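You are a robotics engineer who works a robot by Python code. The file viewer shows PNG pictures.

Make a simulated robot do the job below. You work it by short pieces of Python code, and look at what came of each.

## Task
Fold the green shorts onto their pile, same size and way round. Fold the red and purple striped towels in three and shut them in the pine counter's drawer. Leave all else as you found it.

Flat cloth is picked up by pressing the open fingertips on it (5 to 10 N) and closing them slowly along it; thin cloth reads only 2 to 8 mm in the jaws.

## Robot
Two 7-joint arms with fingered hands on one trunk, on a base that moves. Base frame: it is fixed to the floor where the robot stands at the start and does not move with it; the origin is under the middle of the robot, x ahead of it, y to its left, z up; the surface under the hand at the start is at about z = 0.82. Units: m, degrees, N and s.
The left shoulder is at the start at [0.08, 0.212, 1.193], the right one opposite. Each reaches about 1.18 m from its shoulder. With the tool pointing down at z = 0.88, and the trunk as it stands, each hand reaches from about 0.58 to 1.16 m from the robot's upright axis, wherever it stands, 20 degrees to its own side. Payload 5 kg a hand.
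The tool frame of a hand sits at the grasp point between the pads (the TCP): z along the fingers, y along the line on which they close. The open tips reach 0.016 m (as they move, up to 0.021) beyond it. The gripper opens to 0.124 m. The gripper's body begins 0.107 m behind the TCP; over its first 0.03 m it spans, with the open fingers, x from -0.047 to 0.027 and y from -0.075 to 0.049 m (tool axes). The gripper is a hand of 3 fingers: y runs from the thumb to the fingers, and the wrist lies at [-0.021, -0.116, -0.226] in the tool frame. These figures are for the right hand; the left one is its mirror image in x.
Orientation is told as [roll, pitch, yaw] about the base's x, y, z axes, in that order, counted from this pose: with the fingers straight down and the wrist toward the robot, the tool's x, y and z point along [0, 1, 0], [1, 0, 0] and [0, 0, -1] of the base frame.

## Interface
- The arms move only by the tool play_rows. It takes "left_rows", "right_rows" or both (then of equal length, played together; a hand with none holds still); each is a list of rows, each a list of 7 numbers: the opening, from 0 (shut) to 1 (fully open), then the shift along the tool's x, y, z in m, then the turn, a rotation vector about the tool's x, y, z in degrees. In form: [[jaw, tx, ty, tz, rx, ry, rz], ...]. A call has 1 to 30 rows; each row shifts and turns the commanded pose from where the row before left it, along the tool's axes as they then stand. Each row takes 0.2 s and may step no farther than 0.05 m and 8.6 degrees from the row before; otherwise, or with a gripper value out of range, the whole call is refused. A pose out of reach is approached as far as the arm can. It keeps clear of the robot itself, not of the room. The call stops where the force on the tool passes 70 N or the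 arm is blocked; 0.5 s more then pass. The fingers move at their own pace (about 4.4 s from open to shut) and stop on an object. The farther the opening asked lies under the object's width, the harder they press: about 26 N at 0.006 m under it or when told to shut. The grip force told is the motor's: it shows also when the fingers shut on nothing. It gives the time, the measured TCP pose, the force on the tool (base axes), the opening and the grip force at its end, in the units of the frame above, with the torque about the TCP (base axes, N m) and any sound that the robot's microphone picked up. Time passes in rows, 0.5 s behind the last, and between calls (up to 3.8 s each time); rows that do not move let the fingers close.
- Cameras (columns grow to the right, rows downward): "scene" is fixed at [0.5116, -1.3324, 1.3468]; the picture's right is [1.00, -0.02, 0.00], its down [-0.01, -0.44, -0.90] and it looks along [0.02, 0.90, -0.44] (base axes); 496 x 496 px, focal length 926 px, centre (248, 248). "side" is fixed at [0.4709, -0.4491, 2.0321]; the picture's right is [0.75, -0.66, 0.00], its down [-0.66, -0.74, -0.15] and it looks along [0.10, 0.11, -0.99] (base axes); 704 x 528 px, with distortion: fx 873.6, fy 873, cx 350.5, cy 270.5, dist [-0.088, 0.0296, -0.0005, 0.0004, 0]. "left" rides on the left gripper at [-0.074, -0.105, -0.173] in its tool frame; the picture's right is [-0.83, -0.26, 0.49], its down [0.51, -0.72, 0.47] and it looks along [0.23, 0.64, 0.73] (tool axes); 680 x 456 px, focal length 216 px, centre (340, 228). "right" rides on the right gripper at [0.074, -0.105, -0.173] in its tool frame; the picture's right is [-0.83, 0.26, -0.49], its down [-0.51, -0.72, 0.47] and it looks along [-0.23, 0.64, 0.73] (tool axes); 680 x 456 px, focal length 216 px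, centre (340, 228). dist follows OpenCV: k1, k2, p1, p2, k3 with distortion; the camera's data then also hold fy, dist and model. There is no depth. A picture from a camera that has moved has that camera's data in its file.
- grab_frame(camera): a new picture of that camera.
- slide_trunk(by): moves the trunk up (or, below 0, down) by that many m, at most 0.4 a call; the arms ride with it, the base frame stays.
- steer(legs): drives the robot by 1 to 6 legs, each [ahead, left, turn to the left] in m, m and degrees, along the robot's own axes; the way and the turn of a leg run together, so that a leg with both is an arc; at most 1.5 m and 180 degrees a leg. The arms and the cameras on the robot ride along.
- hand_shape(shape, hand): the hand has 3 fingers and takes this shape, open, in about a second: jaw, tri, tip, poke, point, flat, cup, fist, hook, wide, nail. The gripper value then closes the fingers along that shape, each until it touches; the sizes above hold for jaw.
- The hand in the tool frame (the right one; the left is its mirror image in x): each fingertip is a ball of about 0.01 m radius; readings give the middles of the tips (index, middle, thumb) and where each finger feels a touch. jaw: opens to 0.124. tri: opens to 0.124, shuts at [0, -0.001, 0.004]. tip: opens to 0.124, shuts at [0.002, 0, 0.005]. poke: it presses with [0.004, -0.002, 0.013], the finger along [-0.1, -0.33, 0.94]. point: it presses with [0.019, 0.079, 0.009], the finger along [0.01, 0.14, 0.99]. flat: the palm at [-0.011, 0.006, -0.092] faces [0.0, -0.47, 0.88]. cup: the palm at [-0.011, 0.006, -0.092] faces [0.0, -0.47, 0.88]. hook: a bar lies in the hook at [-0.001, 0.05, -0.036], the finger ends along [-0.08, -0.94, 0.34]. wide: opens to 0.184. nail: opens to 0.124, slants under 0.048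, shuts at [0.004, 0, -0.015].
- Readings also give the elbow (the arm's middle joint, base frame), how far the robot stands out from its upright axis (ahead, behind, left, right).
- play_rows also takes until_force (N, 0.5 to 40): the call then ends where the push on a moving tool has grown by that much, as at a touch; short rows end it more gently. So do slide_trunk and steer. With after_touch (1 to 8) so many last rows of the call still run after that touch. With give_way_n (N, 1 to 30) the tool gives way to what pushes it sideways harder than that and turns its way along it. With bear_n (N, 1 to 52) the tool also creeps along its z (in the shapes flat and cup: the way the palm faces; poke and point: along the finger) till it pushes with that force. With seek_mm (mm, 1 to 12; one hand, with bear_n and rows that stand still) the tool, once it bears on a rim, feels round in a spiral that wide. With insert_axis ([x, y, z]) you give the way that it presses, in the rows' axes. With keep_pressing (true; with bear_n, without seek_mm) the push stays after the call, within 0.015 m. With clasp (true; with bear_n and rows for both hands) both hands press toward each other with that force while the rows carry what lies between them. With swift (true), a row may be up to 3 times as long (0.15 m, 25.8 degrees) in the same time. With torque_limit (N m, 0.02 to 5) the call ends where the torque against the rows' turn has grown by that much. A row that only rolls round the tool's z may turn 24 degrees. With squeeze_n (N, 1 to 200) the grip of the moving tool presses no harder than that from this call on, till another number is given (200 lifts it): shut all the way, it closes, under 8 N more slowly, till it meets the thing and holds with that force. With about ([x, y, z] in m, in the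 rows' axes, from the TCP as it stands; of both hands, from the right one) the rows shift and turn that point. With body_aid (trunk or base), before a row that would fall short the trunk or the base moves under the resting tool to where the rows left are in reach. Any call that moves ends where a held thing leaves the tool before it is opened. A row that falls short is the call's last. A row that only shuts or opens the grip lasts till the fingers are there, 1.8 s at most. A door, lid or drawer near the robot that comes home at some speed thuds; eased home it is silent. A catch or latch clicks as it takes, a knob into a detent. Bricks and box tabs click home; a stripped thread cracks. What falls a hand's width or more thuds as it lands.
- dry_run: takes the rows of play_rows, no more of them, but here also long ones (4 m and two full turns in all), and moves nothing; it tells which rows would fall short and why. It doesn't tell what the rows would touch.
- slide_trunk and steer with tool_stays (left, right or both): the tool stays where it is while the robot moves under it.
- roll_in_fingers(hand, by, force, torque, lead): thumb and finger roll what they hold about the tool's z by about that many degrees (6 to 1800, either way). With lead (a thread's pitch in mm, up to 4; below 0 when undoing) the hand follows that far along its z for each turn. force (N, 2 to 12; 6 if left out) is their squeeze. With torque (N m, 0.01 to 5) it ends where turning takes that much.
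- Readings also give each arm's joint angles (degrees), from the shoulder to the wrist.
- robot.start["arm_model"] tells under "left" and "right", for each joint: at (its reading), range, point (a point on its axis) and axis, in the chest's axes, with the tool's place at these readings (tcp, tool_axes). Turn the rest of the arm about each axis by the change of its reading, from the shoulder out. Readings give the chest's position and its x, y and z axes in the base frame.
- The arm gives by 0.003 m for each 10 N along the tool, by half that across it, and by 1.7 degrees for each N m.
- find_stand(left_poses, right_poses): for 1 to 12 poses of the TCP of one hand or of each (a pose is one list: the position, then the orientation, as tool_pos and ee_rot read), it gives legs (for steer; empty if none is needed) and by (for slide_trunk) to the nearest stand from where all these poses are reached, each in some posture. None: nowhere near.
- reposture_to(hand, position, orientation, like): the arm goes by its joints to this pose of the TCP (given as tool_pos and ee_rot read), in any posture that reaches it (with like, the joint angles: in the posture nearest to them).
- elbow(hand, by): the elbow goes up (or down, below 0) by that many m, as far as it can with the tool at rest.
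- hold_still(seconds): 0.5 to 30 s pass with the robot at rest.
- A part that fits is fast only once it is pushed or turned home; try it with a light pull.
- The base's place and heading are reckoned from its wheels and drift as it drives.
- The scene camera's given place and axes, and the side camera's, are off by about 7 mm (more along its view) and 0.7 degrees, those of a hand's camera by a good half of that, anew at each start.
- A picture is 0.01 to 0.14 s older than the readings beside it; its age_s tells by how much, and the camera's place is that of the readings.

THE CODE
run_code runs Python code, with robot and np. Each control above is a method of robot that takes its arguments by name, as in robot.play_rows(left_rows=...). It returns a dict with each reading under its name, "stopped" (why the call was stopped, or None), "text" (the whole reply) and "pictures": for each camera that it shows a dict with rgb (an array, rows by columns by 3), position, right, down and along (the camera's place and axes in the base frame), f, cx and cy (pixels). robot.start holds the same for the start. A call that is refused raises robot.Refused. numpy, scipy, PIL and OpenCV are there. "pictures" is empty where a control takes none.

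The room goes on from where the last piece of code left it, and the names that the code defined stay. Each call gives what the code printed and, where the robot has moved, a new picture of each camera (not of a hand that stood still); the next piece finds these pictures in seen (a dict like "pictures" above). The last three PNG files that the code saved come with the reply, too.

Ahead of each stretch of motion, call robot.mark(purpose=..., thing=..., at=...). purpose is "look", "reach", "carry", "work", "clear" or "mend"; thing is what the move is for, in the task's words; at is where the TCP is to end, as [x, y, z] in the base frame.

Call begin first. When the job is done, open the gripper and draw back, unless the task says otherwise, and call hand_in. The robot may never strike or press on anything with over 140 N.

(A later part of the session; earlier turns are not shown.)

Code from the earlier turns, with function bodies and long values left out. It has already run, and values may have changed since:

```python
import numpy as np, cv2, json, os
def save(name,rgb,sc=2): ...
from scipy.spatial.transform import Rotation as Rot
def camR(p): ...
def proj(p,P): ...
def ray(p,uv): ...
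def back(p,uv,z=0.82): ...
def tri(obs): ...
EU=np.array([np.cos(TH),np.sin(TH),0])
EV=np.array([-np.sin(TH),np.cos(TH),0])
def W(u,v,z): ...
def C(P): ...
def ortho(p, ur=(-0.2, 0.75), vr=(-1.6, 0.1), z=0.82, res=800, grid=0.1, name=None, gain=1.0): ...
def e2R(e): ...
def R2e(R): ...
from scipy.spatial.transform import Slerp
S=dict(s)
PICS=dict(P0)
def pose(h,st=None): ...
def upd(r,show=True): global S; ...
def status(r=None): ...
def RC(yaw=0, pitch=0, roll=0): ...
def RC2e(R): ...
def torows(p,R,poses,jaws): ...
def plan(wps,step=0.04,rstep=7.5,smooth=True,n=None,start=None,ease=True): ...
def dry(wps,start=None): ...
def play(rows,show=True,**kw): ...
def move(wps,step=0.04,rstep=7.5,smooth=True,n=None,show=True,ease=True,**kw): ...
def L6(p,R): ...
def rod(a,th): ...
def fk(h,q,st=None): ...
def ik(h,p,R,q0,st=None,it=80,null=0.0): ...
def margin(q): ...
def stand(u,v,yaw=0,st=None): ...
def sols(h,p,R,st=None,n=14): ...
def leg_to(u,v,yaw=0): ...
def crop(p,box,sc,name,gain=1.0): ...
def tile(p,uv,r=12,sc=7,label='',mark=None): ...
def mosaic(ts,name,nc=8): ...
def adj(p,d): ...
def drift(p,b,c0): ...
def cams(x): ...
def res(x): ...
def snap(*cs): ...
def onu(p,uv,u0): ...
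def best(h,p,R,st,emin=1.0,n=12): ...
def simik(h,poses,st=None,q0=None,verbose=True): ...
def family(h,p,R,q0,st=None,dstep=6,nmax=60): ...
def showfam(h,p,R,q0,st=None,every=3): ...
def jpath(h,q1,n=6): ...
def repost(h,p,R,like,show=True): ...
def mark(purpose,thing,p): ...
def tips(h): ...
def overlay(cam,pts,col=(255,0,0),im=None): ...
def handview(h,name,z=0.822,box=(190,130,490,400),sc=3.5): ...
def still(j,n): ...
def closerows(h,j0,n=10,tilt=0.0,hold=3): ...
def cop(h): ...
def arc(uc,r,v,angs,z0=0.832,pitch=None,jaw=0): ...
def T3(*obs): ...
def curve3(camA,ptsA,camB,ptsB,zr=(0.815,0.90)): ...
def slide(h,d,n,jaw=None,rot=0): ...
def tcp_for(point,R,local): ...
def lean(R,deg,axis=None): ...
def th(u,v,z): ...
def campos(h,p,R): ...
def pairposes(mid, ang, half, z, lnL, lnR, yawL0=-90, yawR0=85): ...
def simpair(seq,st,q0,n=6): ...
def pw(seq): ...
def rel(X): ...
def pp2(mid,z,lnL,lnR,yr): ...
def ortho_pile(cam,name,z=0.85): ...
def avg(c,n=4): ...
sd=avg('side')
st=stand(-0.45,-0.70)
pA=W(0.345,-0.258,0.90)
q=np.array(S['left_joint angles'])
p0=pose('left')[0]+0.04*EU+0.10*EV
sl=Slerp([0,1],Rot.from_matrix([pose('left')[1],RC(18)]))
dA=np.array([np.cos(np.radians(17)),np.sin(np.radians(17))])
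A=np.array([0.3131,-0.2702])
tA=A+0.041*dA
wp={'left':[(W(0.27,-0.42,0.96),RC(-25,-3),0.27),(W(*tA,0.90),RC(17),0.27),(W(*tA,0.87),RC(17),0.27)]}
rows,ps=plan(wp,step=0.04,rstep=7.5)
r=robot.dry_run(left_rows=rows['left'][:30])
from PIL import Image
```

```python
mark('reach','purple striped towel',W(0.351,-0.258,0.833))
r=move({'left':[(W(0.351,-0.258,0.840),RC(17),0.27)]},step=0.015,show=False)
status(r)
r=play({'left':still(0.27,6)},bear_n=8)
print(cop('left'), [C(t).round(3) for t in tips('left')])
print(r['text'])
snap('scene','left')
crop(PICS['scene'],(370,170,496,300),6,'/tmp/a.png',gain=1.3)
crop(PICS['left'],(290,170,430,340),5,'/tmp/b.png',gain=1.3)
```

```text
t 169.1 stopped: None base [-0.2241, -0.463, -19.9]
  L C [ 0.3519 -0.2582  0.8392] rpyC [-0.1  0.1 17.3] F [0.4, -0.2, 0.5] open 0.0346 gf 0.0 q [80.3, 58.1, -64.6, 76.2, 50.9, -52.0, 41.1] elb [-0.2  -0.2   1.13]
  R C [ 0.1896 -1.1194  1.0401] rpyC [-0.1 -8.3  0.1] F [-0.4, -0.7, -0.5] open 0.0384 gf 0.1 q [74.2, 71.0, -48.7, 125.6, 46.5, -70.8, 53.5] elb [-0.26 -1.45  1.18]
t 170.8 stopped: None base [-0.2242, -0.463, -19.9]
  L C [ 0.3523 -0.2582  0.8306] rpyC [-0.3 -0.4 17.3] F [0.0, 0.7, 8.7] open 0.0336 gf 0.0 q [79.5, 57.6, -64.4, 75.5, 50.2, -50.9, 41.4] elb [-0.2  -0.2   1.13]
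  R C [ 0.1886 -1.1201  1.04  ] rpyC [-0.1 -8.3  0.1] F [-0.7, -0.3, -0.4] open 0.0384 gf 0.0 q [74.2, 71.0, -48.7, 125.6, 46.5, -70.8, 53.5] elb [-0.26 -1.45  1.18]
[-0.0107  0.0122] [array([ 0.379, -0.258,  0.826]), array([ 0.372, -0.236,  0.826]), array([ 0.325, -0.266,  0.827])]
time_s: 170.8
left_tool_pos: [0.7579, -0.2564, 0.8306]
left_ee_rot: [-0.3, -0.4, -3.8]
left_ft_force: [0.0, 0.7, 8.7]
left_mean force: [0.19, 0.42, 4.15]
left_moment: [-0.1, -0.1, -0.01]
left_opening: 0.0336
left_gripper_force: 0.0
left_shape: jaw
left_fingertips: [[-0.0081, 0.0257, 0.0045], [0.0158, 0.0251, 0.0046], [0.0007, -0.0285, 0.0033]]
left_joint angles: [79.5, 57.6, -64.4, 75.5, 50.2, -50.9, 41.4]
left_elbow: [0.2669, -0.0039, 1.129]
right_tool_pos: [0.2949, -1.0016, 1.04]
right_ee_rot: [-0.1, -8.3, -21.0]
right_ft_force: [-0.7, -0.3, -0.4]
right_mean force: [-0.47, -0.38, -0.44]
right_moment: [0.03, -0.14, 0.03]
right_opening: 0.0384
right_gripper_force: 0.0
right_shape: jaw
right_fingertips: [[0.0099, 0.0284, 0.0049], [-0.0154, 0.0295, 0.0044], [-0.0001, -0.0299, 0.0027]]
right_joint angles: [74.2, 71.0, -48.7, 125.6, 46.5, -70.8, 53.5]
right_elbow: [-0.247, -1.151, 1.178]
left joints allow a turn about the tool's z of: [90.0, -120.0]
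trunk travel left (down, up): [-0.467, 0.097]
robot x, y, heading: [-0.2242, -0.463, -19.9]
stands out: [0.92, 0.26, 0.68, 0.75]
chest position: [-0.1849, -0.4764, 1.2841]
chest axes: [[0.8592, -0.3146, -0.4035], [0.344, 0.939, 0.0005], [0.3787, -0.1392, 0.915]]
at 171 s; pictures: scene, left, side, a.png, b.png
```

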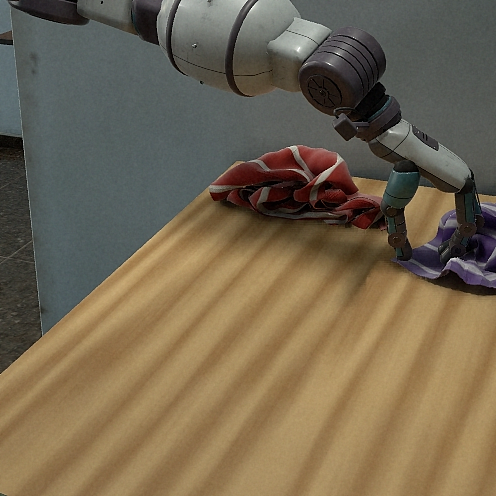

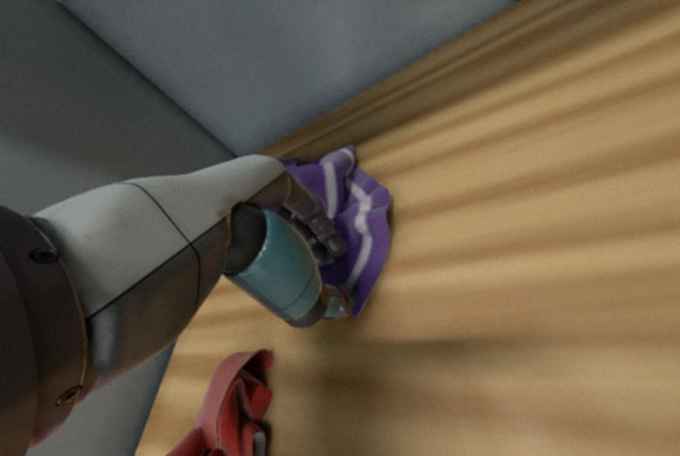

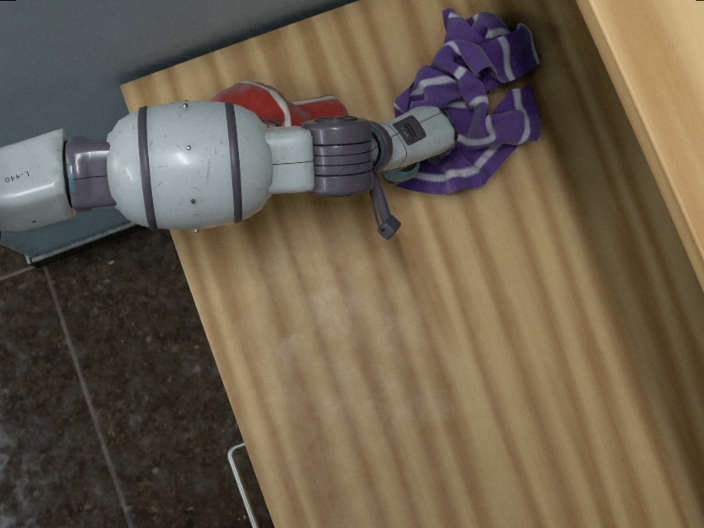

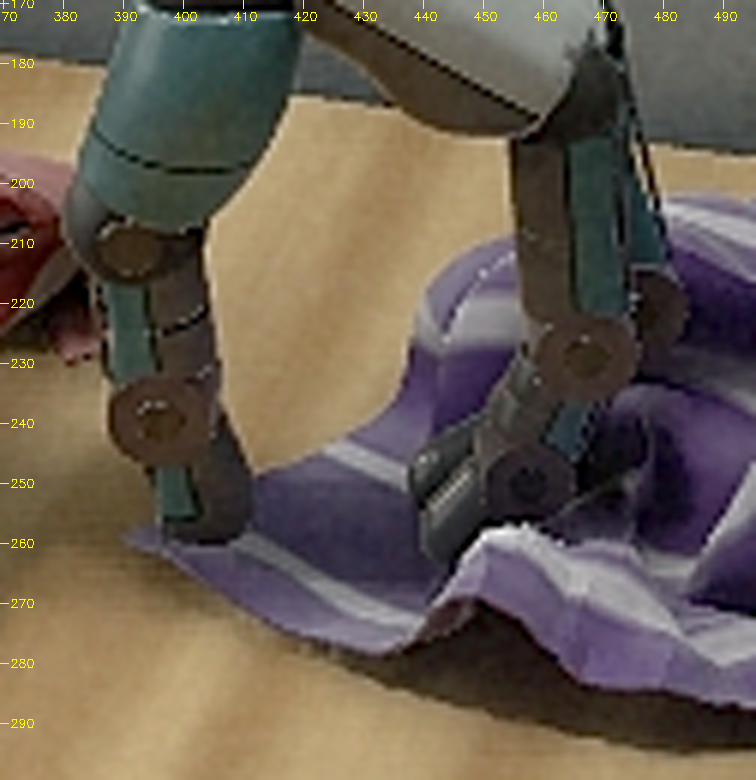

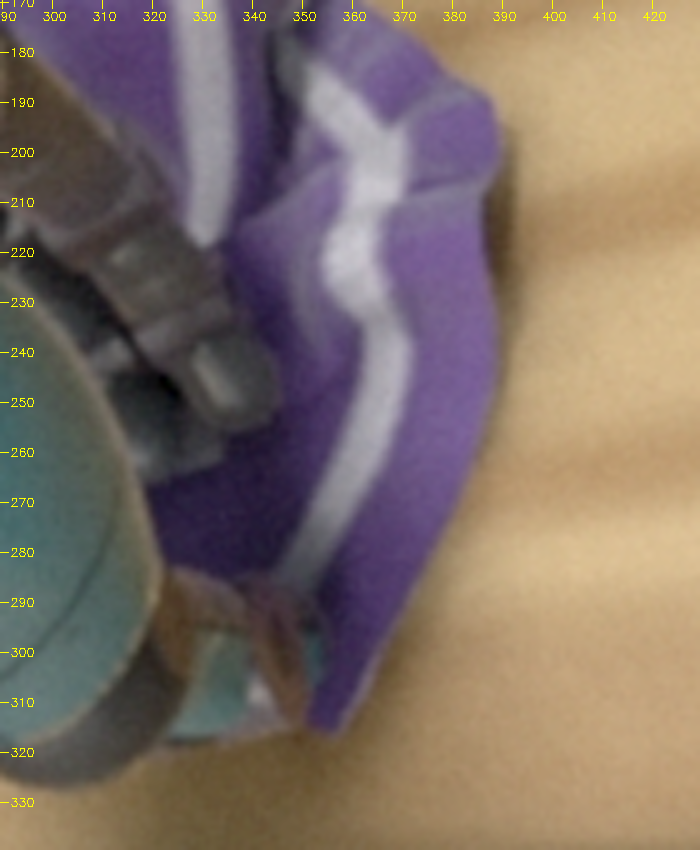

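```python
mark('work','purple striped towel',W(0.352,-0.258,0.831))
r=play({'left':closerows('left',0.27,n=9,tilt=-1.0,hold=3)},bear_n=8)
print(cop('left'), S['left_opening'], S['left_gripper_force'])
snap('scene','left')
crop(PICS['scene'],(370,170,496,300),6,'/tmp/a.png',gain=1.3)
crop(PICS['left'],(290,170,430,340),5,'/tmp/b.png',gain=1.3)
```

```text
t 174.5 stopped: None base [-0.2242, -0.4631, -19.9]
  L C [ 0.352  -0.2588  0.8292] rpyC [-0.3 -1.  17.5] F [0.4, -0.1, 7.5] open 0.0034 gf 25.7 q [79.1, 57.8, -64.3, 75.9, 49.3, -50.4, 42.3] elb [-0.2  -0.2   1.13]
  R C [ 0.1886 -1.1203  1.0404] rpyC [-0.1 -8.3  0.1] F [-0.8, -0.2, -0.6] open 0.0384 gf 0.2 q [74.2, 71.0, -48.7, 125.6, 46.5, -70.8, 53.5] elb [-0.26 -1.45  1.18]
[-0.016  0.001] 0.0034 25.7
at 174 s; pictures: scene, left, side, a.png, b.png
```

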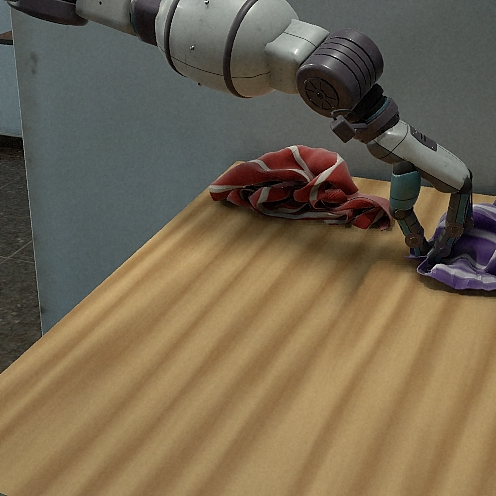

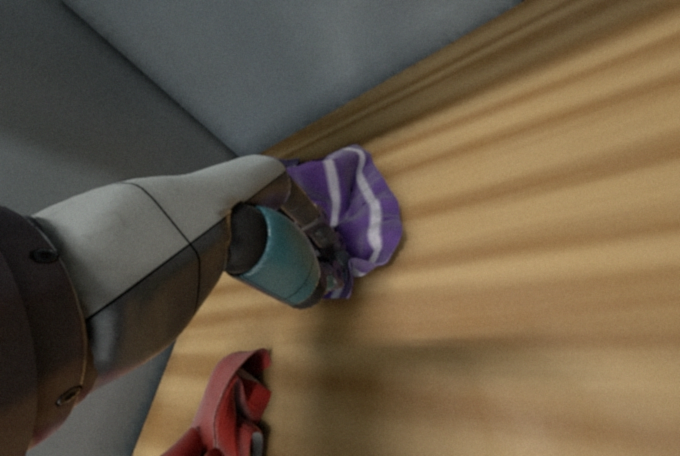

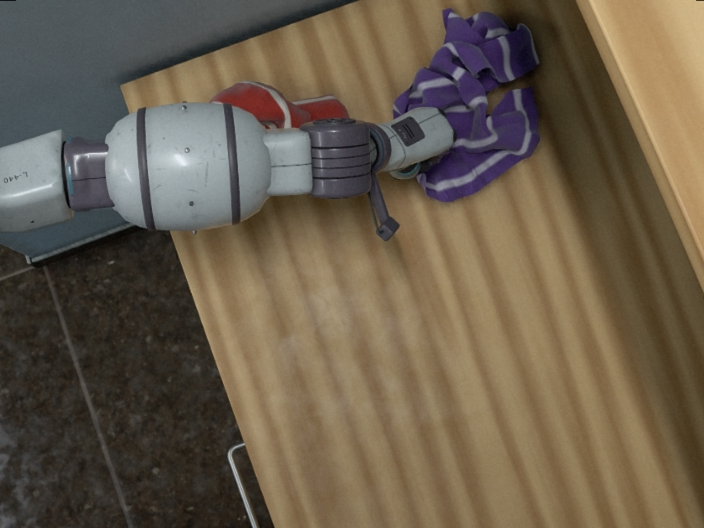

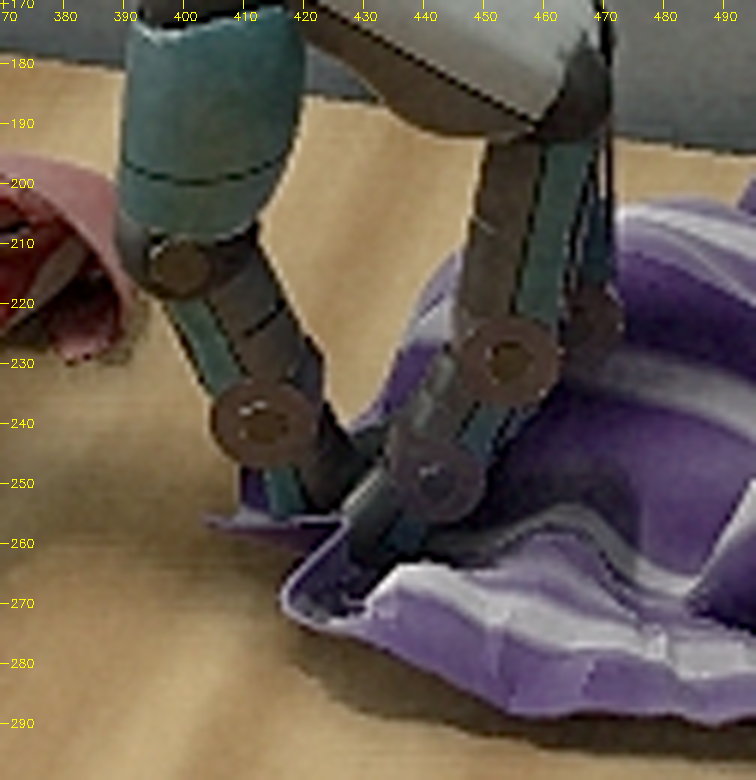

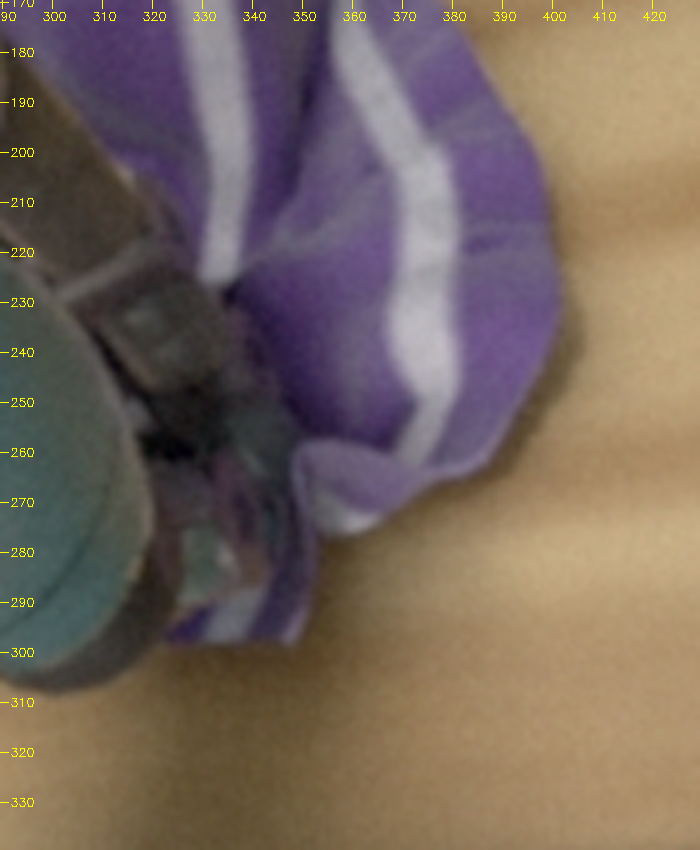

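```python
wps={'left':[(W(0.345,-0.275,0.95),RC(12,-3),0),(W(0.31,-0.38,1.20),RC(-10,-15),0),(W(0.27,-0.48,1.40),RC(-35,-30),0)]}
rows,ps=plan(wps,step=0.04)
print(len(rows['left']))
print(robot.dry_run(left_rows=rows['left'])['text'])
```

```text
17
every row is in reach
left fingertips at the last pose, as now bent (base frame): [[0.598, -0.446, 1.394], [0.618, -0.434, 1.395], [0.599, -0.432, 1.392]]
at 174 s; pictures: scene, side
```

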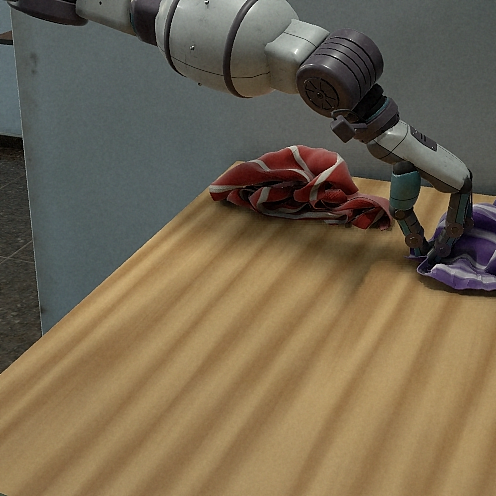

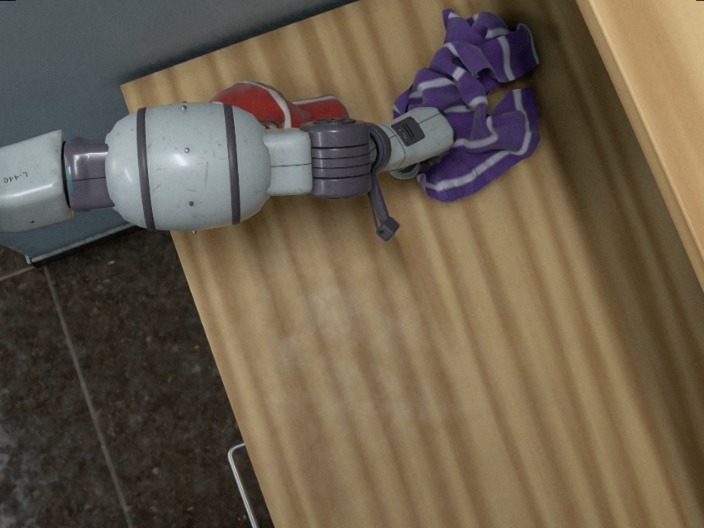

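```python
o=simik('left',ps['left'])
if max(e[2][1] for e in o)<-0.12:
    mark('carry','purple striped towel',W(0.27,-0.48,1.40))
    r=play(rows)
```

```text
l [ 80.  59. -64.  78.  50. -52.  41.] 0.0 [-0.2  -0.19  1.14]
    l [ 86.  63. -62.  86.  55. -57.  36.] 0.0 [-0.22 -0.17  1.18]
    l [ 90.  67. -59.  94.  62. -58.  29.] 0.0 [-0.23 -0.16  1.21]
    l [ 96.  67. -55. 100.  68. -61.  22.] 0.0 [-0.23 -0.16  1.23]
    l [100.  67. -51. 101.  79. -60.  12.] 0.0 [-0.23 -0.16  1.25]
    l [105.  64. -46. 100.  91. -60.   1.] 0.0 [-0.21 -0.17  1.26]
    l [105.  63. -45.  99.  93. -61.  -0.] 0.0 [-0.2  -0.17  1.27]
t 175.5 stopped: stopped in row 4 (left hand): the held thing left the tool; the commanded pose is now the measured one base [-0.2242, -0.4631, -19.9]
  L C [ 0.346  -0.2711  0.9243] rpyC [ 0.4 -2.9 12.6] F [0.3, 0.1, 0.2] open 0.0 gf 25.5 q [83.6, 62.1, -62.7, 83.8, 53.0, -55.3, 37.8] elb [-0.21 -0.18  1.16]
  R C [ 0.1889 -1.1202  1.0401] rpyC [-0.1 -8.3  0.1] F [-0.1, -0.4, -0.5] open 0.0384 gf 0.1 q [74.2, 71.0, -48.7, 125.6, 46.6, -70.8, 53.5] elb [-0.26 -1.45  1.18]
at 175 s; pictures: scene, left, side
```

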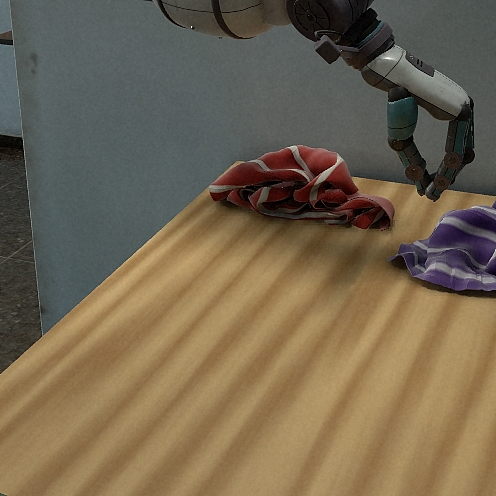

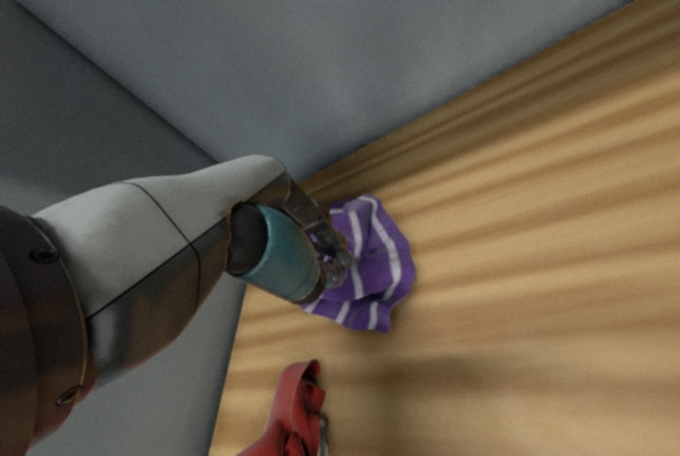

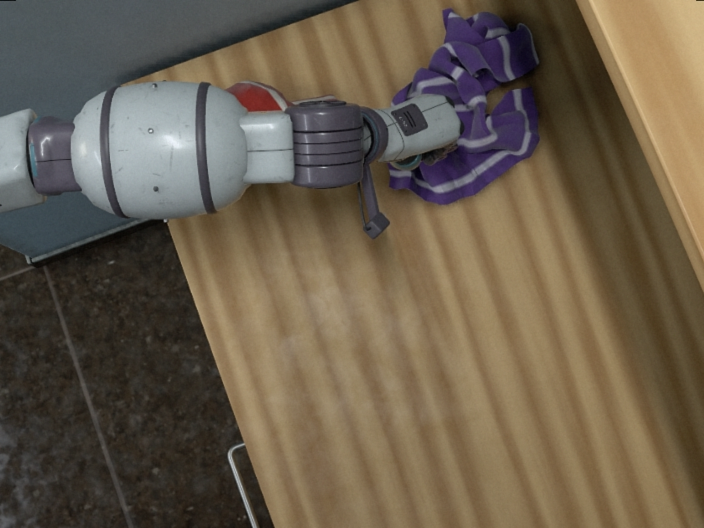

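```python
def avgs(*cs):
    for c in cs: PICS[c]=avg(c)
avgs('scene','side','left')
crop(PICS['scene'],(370,170,496,300),7,'/tmp/a.png',gain=1.4)
crop(PICS['left'],(280,180,430,345),5,'/tmp/b.png',gain=1.4)
crop(PICS['side'],(370,0,560,220),4,'/tmp/c.png',gain=1.4)
```

```text
at 175 s; pictures: a.png, b.png, c.png
```

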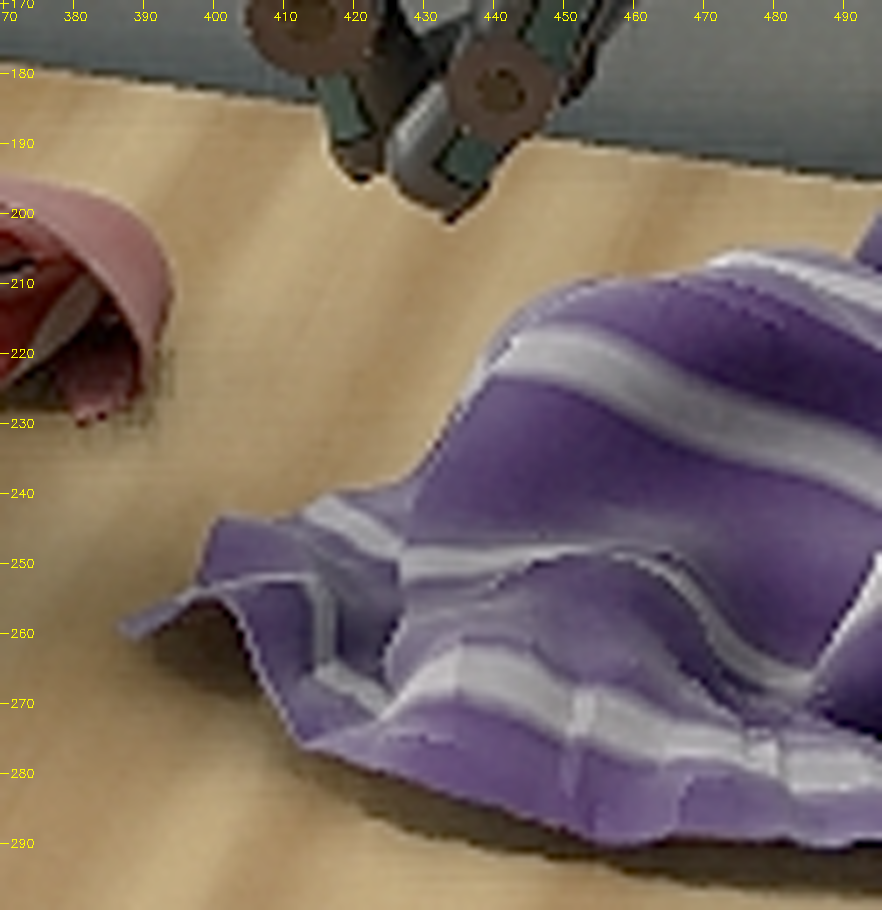

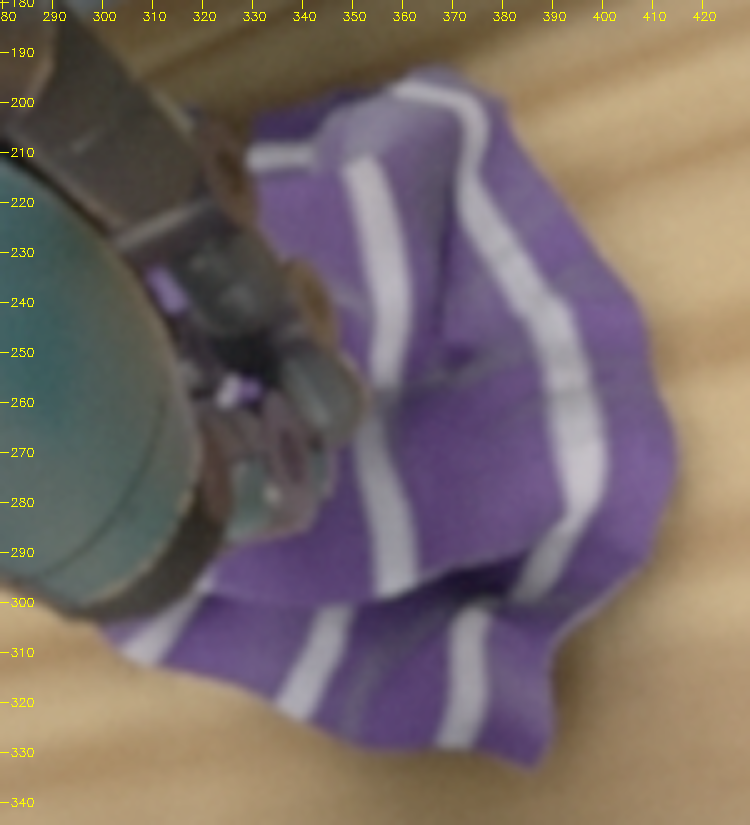

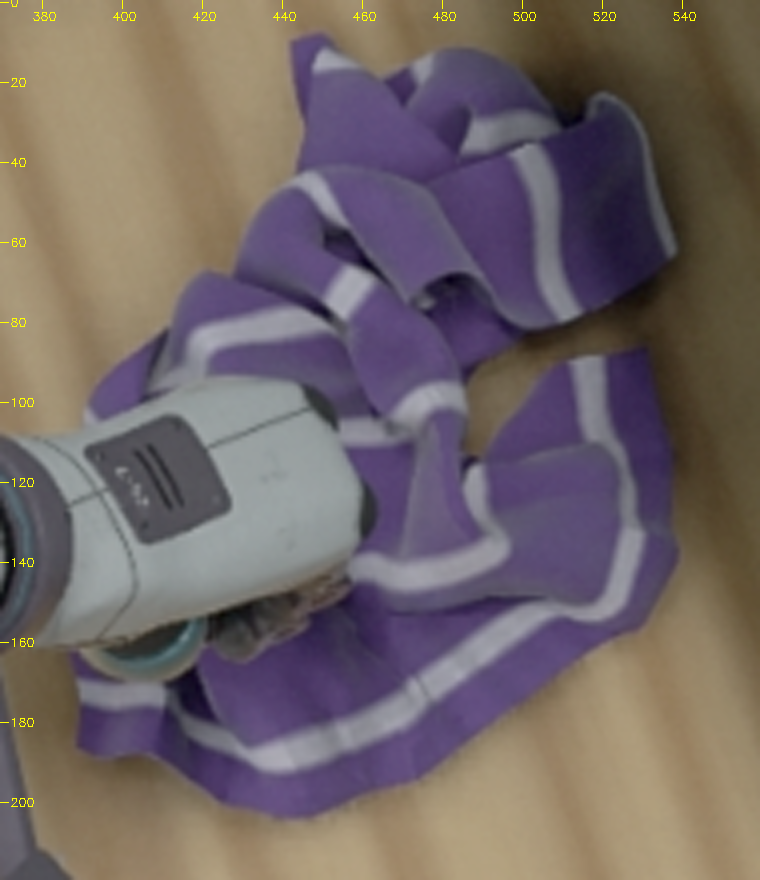

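```python
print('corner',T3(('scene',(387,259.5)),('left',(387,333)),('side',(389,186))))
print('stripe1 end',T3(('scene',(398,253.5)),('left',(370,329)),('side',(389,173))))
print('stripe2 end',T3(('scene',(414,242)),('left',(338,322))))
print('stripe3 end',T3(('scene',(440,222)),('left',(307,311))))
print('ridge edge',T3(('scene',(401,254.5)),('left',(390,310)),('side',(407,188))))
print('valley edge',T3(('scene',(413,276)),('left',(408,293)),('side',(424,200))))
curve3(PICS['left'],[(350,329),(338,322),(322,317),(307,311),(300,304)],PICS['scene'],[(387,259),(398,253),(400,243),(412,242),(428,237),(437,222),(445,212),(456,209)],zr=(0.81,0.90))
print('stripe 2')
curve3(PICS['left'],[(338,321),(346,303),(358,295),(355,270),(358,240),(352,215)],PICS['scene'],[(414,242),(428,250),(445,249),(460,249),(470,258),(476,266),(487,267),(496,250)],zr=(0.81,0.90))
print('stripe 1')
curve3(PICS['left'],[(370,328),(374,303),(385,297),(396,278),(393,245),(378,222)],PICS['scene'],[(398,253),(414,252),(416,265),(424,271),(432,265),(440,264),(452,271),(470,276),(496,281)],zr=(0.81,0.90))
```

```text
corner (array([ 0.3084, -0.2715,  0.8227]), array([0.0018, 0.0034, 0.0017]))
stripe1 end (array([ 0.3166, -0.2521,  0.8234]), array([0.0039, 0.0037, 0.0004]))
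stripe2 end (array([ 0.3308, -0.2068,  0.8224]), array([0.0022, 0.0022]))
stripe3 end (array([ 0.3543, -0.1593,  0.8335]), array([0.0052, 0.0052]))
ridge edge (array([ 0.3285, -0.2862,  0.8398]), array([0.0019, 0.0035, 0.0017]))
valley edge (array([ 0.3483, -0.3072,  0.8228]), array([0.0026, 0.0033, 0.0007]))
(350, 329) [ 0.317 -0.226  0.824] 0.1
(338, 322) [ 0.328 -0.209  0.824] 0.1
(322, 317) [ 0.341 -0.179  0.818] 0.1
(307, 311) [ 0.351 -0.159  0.829] 0.3
(300, 304) [ 0.358 -0.157  0.843] 0.2
stripe 2
(338, 321) [ 0.33  -0.208  0.822] 2.5
(346, 303) [ 0.35  -0.224  0.825] 0.2
(358, 295) [ 0.352 -0.249  0.838] 0.1
(355, 270) [ 0.385 -0.25   0.842] 0.2
(358, 240) [ 0.437 -0.256  0.834] 0.3
(352, 215) [ 0.453 -0.269  0.873] 13.5
stripe 1
(370, 328) [ 0.314 -0.254  0.823] 5.3
(374, 303) [ 0.338 -0.269  0.838] 0.2
(385, 297) [ 0.339 -0.286  0.845] 0.2
(396, 278) [ 0.364 -0.3    0.831] 0.1
(393, 245) [ 0.406 -0.308  0.839] 0.2
(378, 222) [ 0.455 -0.293  0.834] 6.4
at 175 s; pictures: none, as the robot has not moved
```

```python
mark('mend','purple striped towel',W(0.358,-0.2605,0.831))
r=move({'left':[(W(0.357,-0.2615,0.885),RC(10,-0.7),0.41),(W(0.358,-0.2605,0.838),RC(10,-0.7),0.41)]},n=10)
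r=play({'left':still(0.41,6)},bear_n=8)
print(cop('left'), [C(t).round(3) for t in tips('left')])
avgs('scene','left')
crop(PICS['scene'],(370,170,496,300),6,'/tmp/a.png',gain=1.3)
crop(PICS['left'],(290,170,430,340),5,'/tmp/b.png',gain=1.3)
```

```text
t 177.9 stopped: None base [-0.2242, -0.463, -19.9]
  L C [ 0.3581 -0.2605  0.8375] rpyC [-0.1 -0.7 10.1] F [0.3, 0.2, 0.4] open 0.0498 gf 0.1 q [79.4, 57.6, -62.8, 74.3, 55.5, -48.4, 30.6] elb [-0.2  -0.2   1.13]
  R C [ 0.1895 -1.1197  1.0398] rpyC [-0.1 -8.3  0.1] F [0.0, -0.5, -0.3] open 0.0384 gf 0.1 q [74.3, 71.0, -48.7, 125.6, 46.6, -70.8, 53.5] elb [-0.26 -1.45  1.18]
t 179.6 stopped: None base [-0.2241, -0.463, -19.9]
  L C [ 0.3586 -0.2608  0.8296] rpyC [-0.1 -0.5 10.1] F [0.4, 0.7, 6.2] open 0.0518 gf 0.1 q [79.0, 57.1, -62.8, 73.4, 55.5, -48.1, 30.2] elb [-0.19 -0.2   1.13]
  R C [ 0.1888 -1.1197  1.0401] rpyC [-0.1 -8.3  0.1] F [-0.3, -0.3, 0.0] open 0.0384 gf 0.1 q [74.2, 71.0, -48.7, 125.6, 46.6, -70.8, 53.5] elb [-0.26 -1.45  1.18]
[-0.003  -0.0487] [array([ 0.395, -0.263,  0.825]), array([ 0.39 , -0.24 ,  0.825]), array([ 0.323, -0.267,  0.826])]
at 180 s; pictures: scene, left, side, a.png, b.png
```

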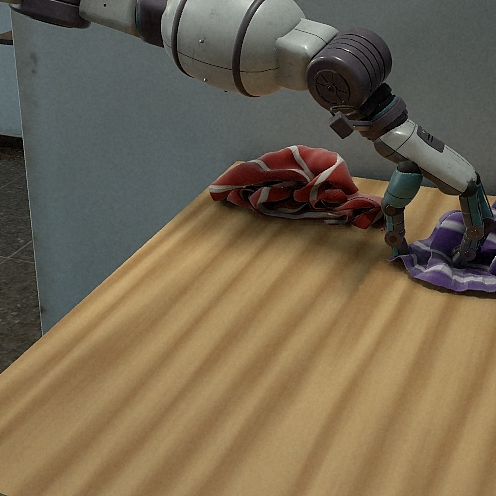

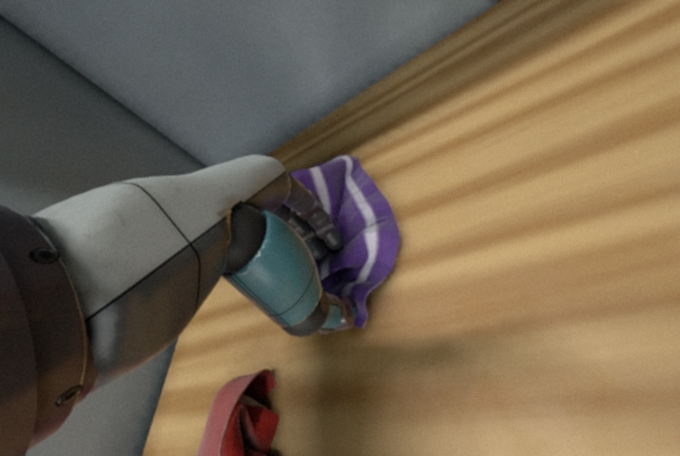

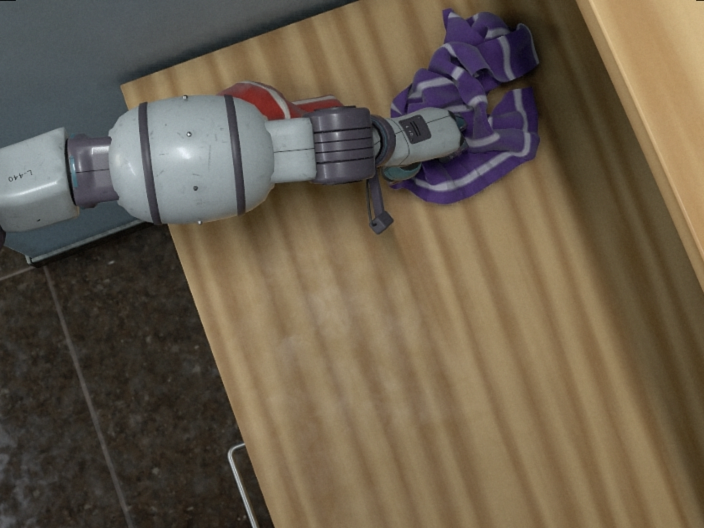

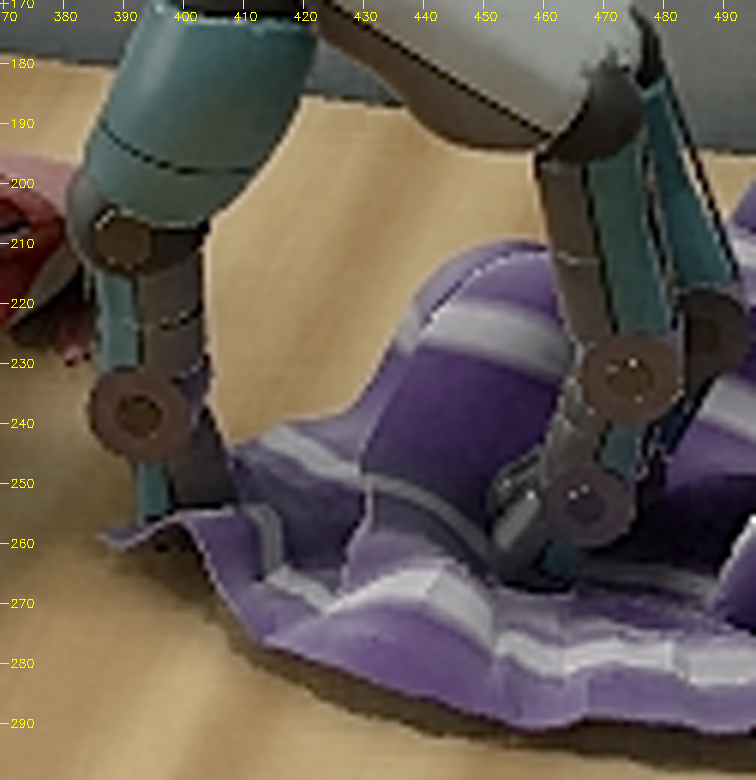

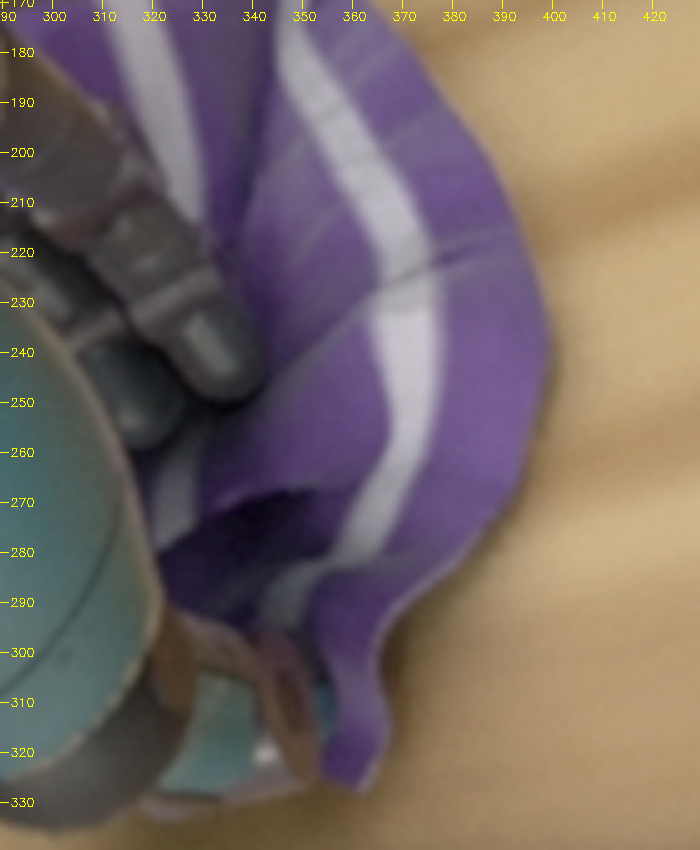

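```python
r=play({'left':[[0.41,0,0,0,0.6,0,0],[0.41,0,0,0,0.6,0,0]]+still(0.41,2)},bear_n=8.5)
print(cop('left'),S['left_moment'],S['left_ft_force'], [C(t).round(4) for t in tips('left')])
print([l for l in r['text'].split('\n') if 'touch' in l or 'feel' in l])
```

```text
t 180.6 stopped: None base [-0.2242, -0.463, -19.9]
  L C [ 0.3585 -0.2603  0.8298] rpyC [-0.3  0.4 10.1] F [0.6, 1.4, 8.5] open 0.0502 gf 0.1 q [79.4, 56.7, -62.7, 72.6, 56.8, -48.8, 29.0] elb [-0.19 -0.2   1.12]
  R C [ 0.1885 -1.1198  1.0404] rpyC [-0.1 -8.3  0.1] F [-0.2, -0.2, 0.1] open 0.0384 gf 0.0 q [74.2, 71.0, -48.7, 125.6, 46.6, -70.8, 53.5] elb [-0.26 -1.45  1.18]
[-0.0045 -0.0171] [-0.01, 0.15, -0.01] [0.6, 1.4, 8.5] [array([ 0.3937, -0.2624,  0.8247]), array([ 0.3903, -0.2396,  0.8242]), array([ 0.323 , -0.267 ,  0.8262])]
[]
at 181 s; pictures: scene, side
```

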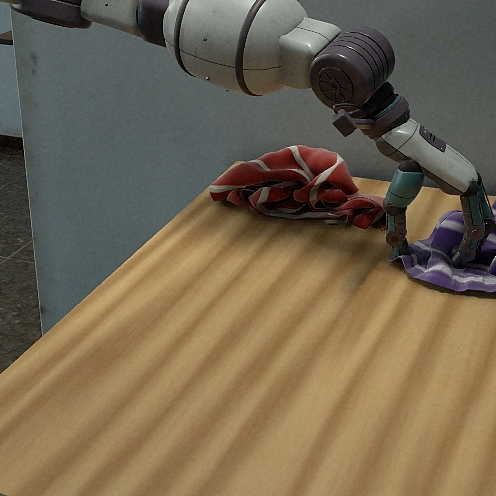

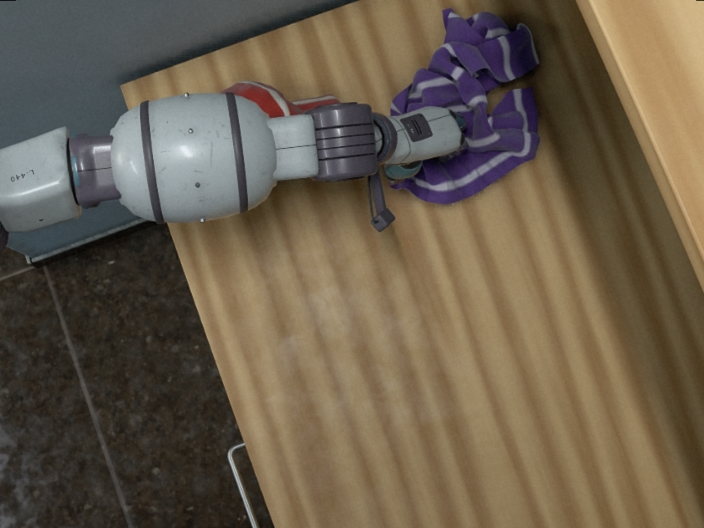

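```python
mark('mend','purple striped towel',W(0.358,-0.2605,0.830))
r=play({'left':closerows('left',0.41,n=12,tilt=0.6,hold=2)},bear_n=8.5)
print(cop('left'), S['left_opening'], S['left_gripper_force'],S['left_fingertips'])
avgs('scene','left')
crop(PICS['scene'],(370,170,496,300),6,'/tmp/a.png',gain=1.5)
crop(PICS['left'],(290,170,430,340),5,'/tmp/b.png',gain=1.5)
```

```text
t 185.2 stopped: None base [-0.2242, -0.463, -19.9]
  L C [ 0.3593 -0.2604  0.8292] rpyC [-0.1  0.6 10.2] F [1.9, 1.7, 9.2] open 0.0091 gf 26.0 q [79.4, 56.5, -62.7, 72.3, 56.5, -49.1, 29.0] elb [-0.19 -0.21  1.12]
  R C [ 0.1886 -1.1199  1.0405] rpyC [-0.1 -8.3  0.1] F [-0.1, -0.2, 0.0] open 0.0384 gf 0.2 q [74.2, 71.0, -48.7, 125.6, 46.6, -70.8, 53.5] elb [-0.26 -1.45  1.18]
[-0.016   0.0086] 0.0091 26.0 [[-0.0088, 0.0116, 0.0039], [0.016, 0.0148, 0.005], [0.0002, -0.0078, 0.0013]]
at 185 s; pictures: scene, left, side, a.png, b.png
```

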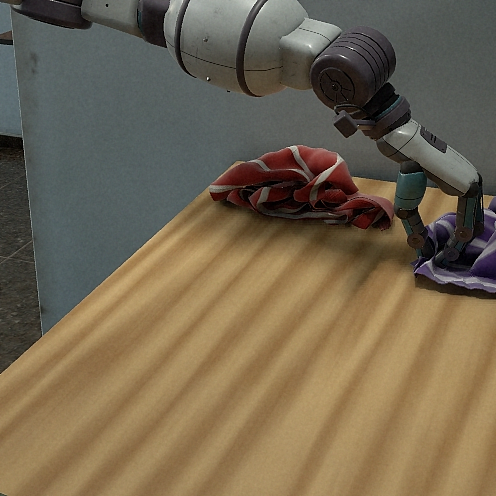

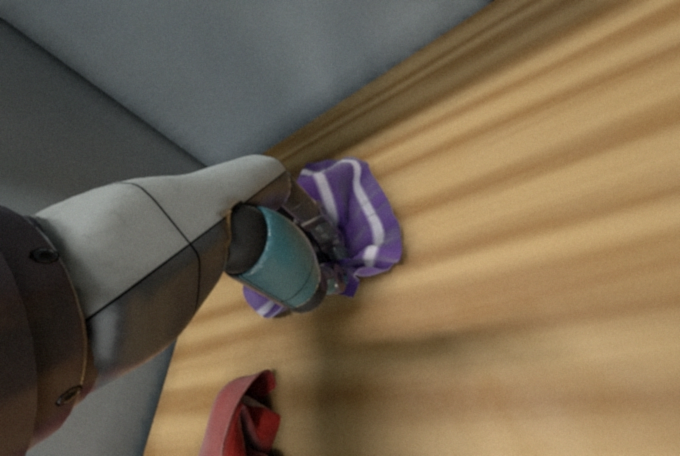

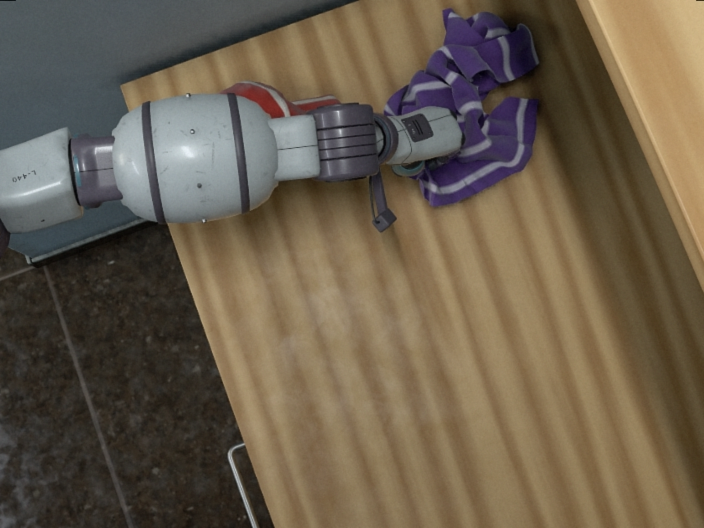

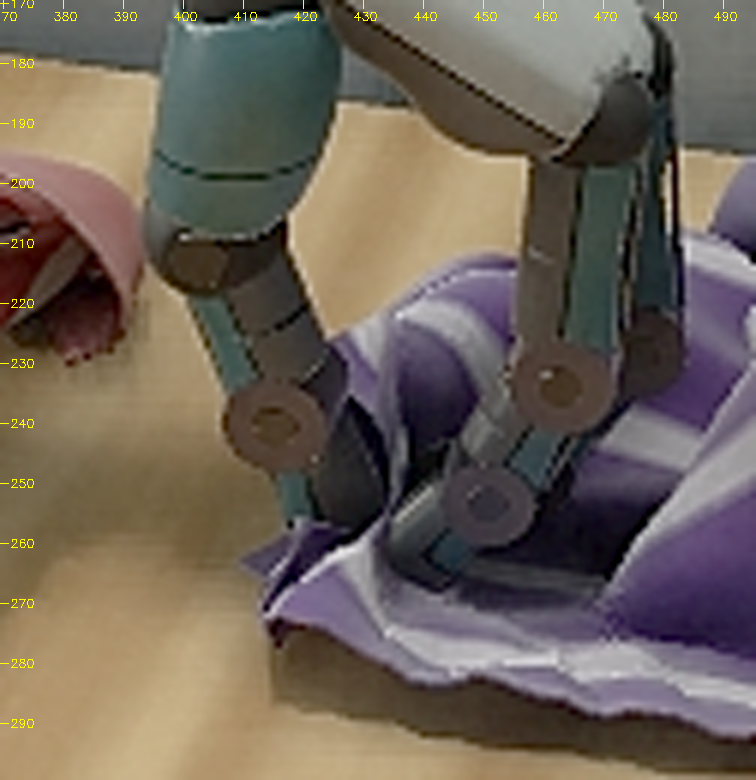

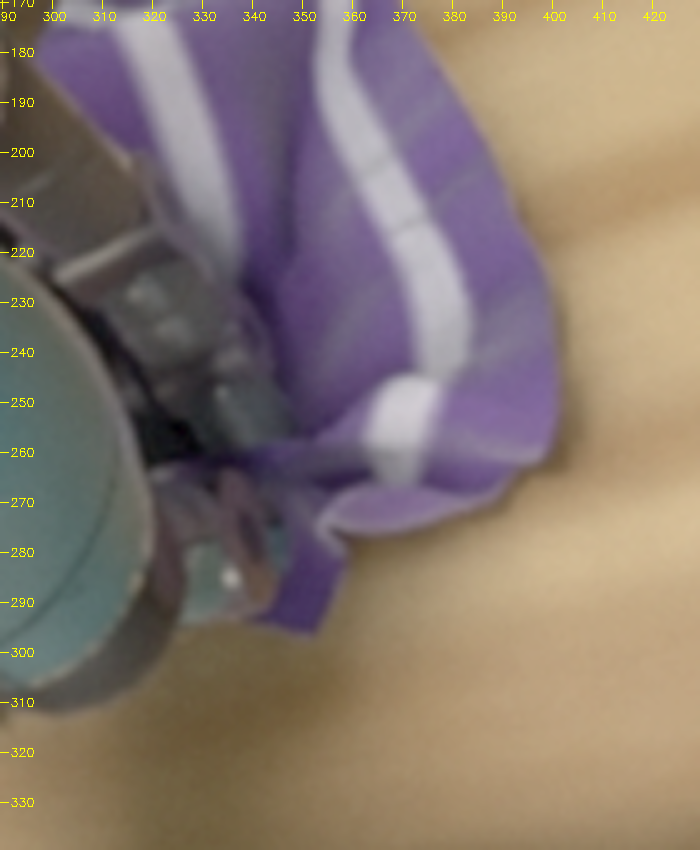

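```python
wps={'left':[(W(0.355,-0.27,0.93),RC(8,-2),0),(W(0.32,-0.37,1.20),RC(-10,-15),0),(W(0.27,-0.48,1.40),RC(-35,-30),0)]}
rows,ps=plan(wps,step=0.033)
print(len(rows['left']),robot.dry_run(left_rows=rows['left'])['text'][:60])
mark('carry','purple striped towel',W(0.27,-0.48,1.40))
r=play(rows)
snap('right')
Image.fromarray(PICS['right']['rgb']).save('/tmp/a.png')
```

```text
20 every row is in reach
left fingertips at the last pose, as n
t 189.8 stopped: None base [-0.2241, -0.463, -19.9]
  L C [ 0.2743 -0.4783  1.3953] rpyC [ -0.4 -29.6 -34.8] F [0.3, 0.2, -0.5] open 0.0038 gf 26.3 q [103.7, 62.1, -42.8, 98.8, 92.1, -61.9, -0.6] elb [-0.19 -0.17  1.26]
  R C [ 0.1897 -1.1194  1.04  ] rpyC [-0.1 -8.2  0.1] F [-0.3, -0.2, -0.2] open 0.0384 gf 0.1 q [74.1, 71.0, -48.7, 125.6, 46.5, -70.8, 53.5] elb [-0.26 -1.45  1.18]
at 190 s; pictures: scene, left, side, a.png
```

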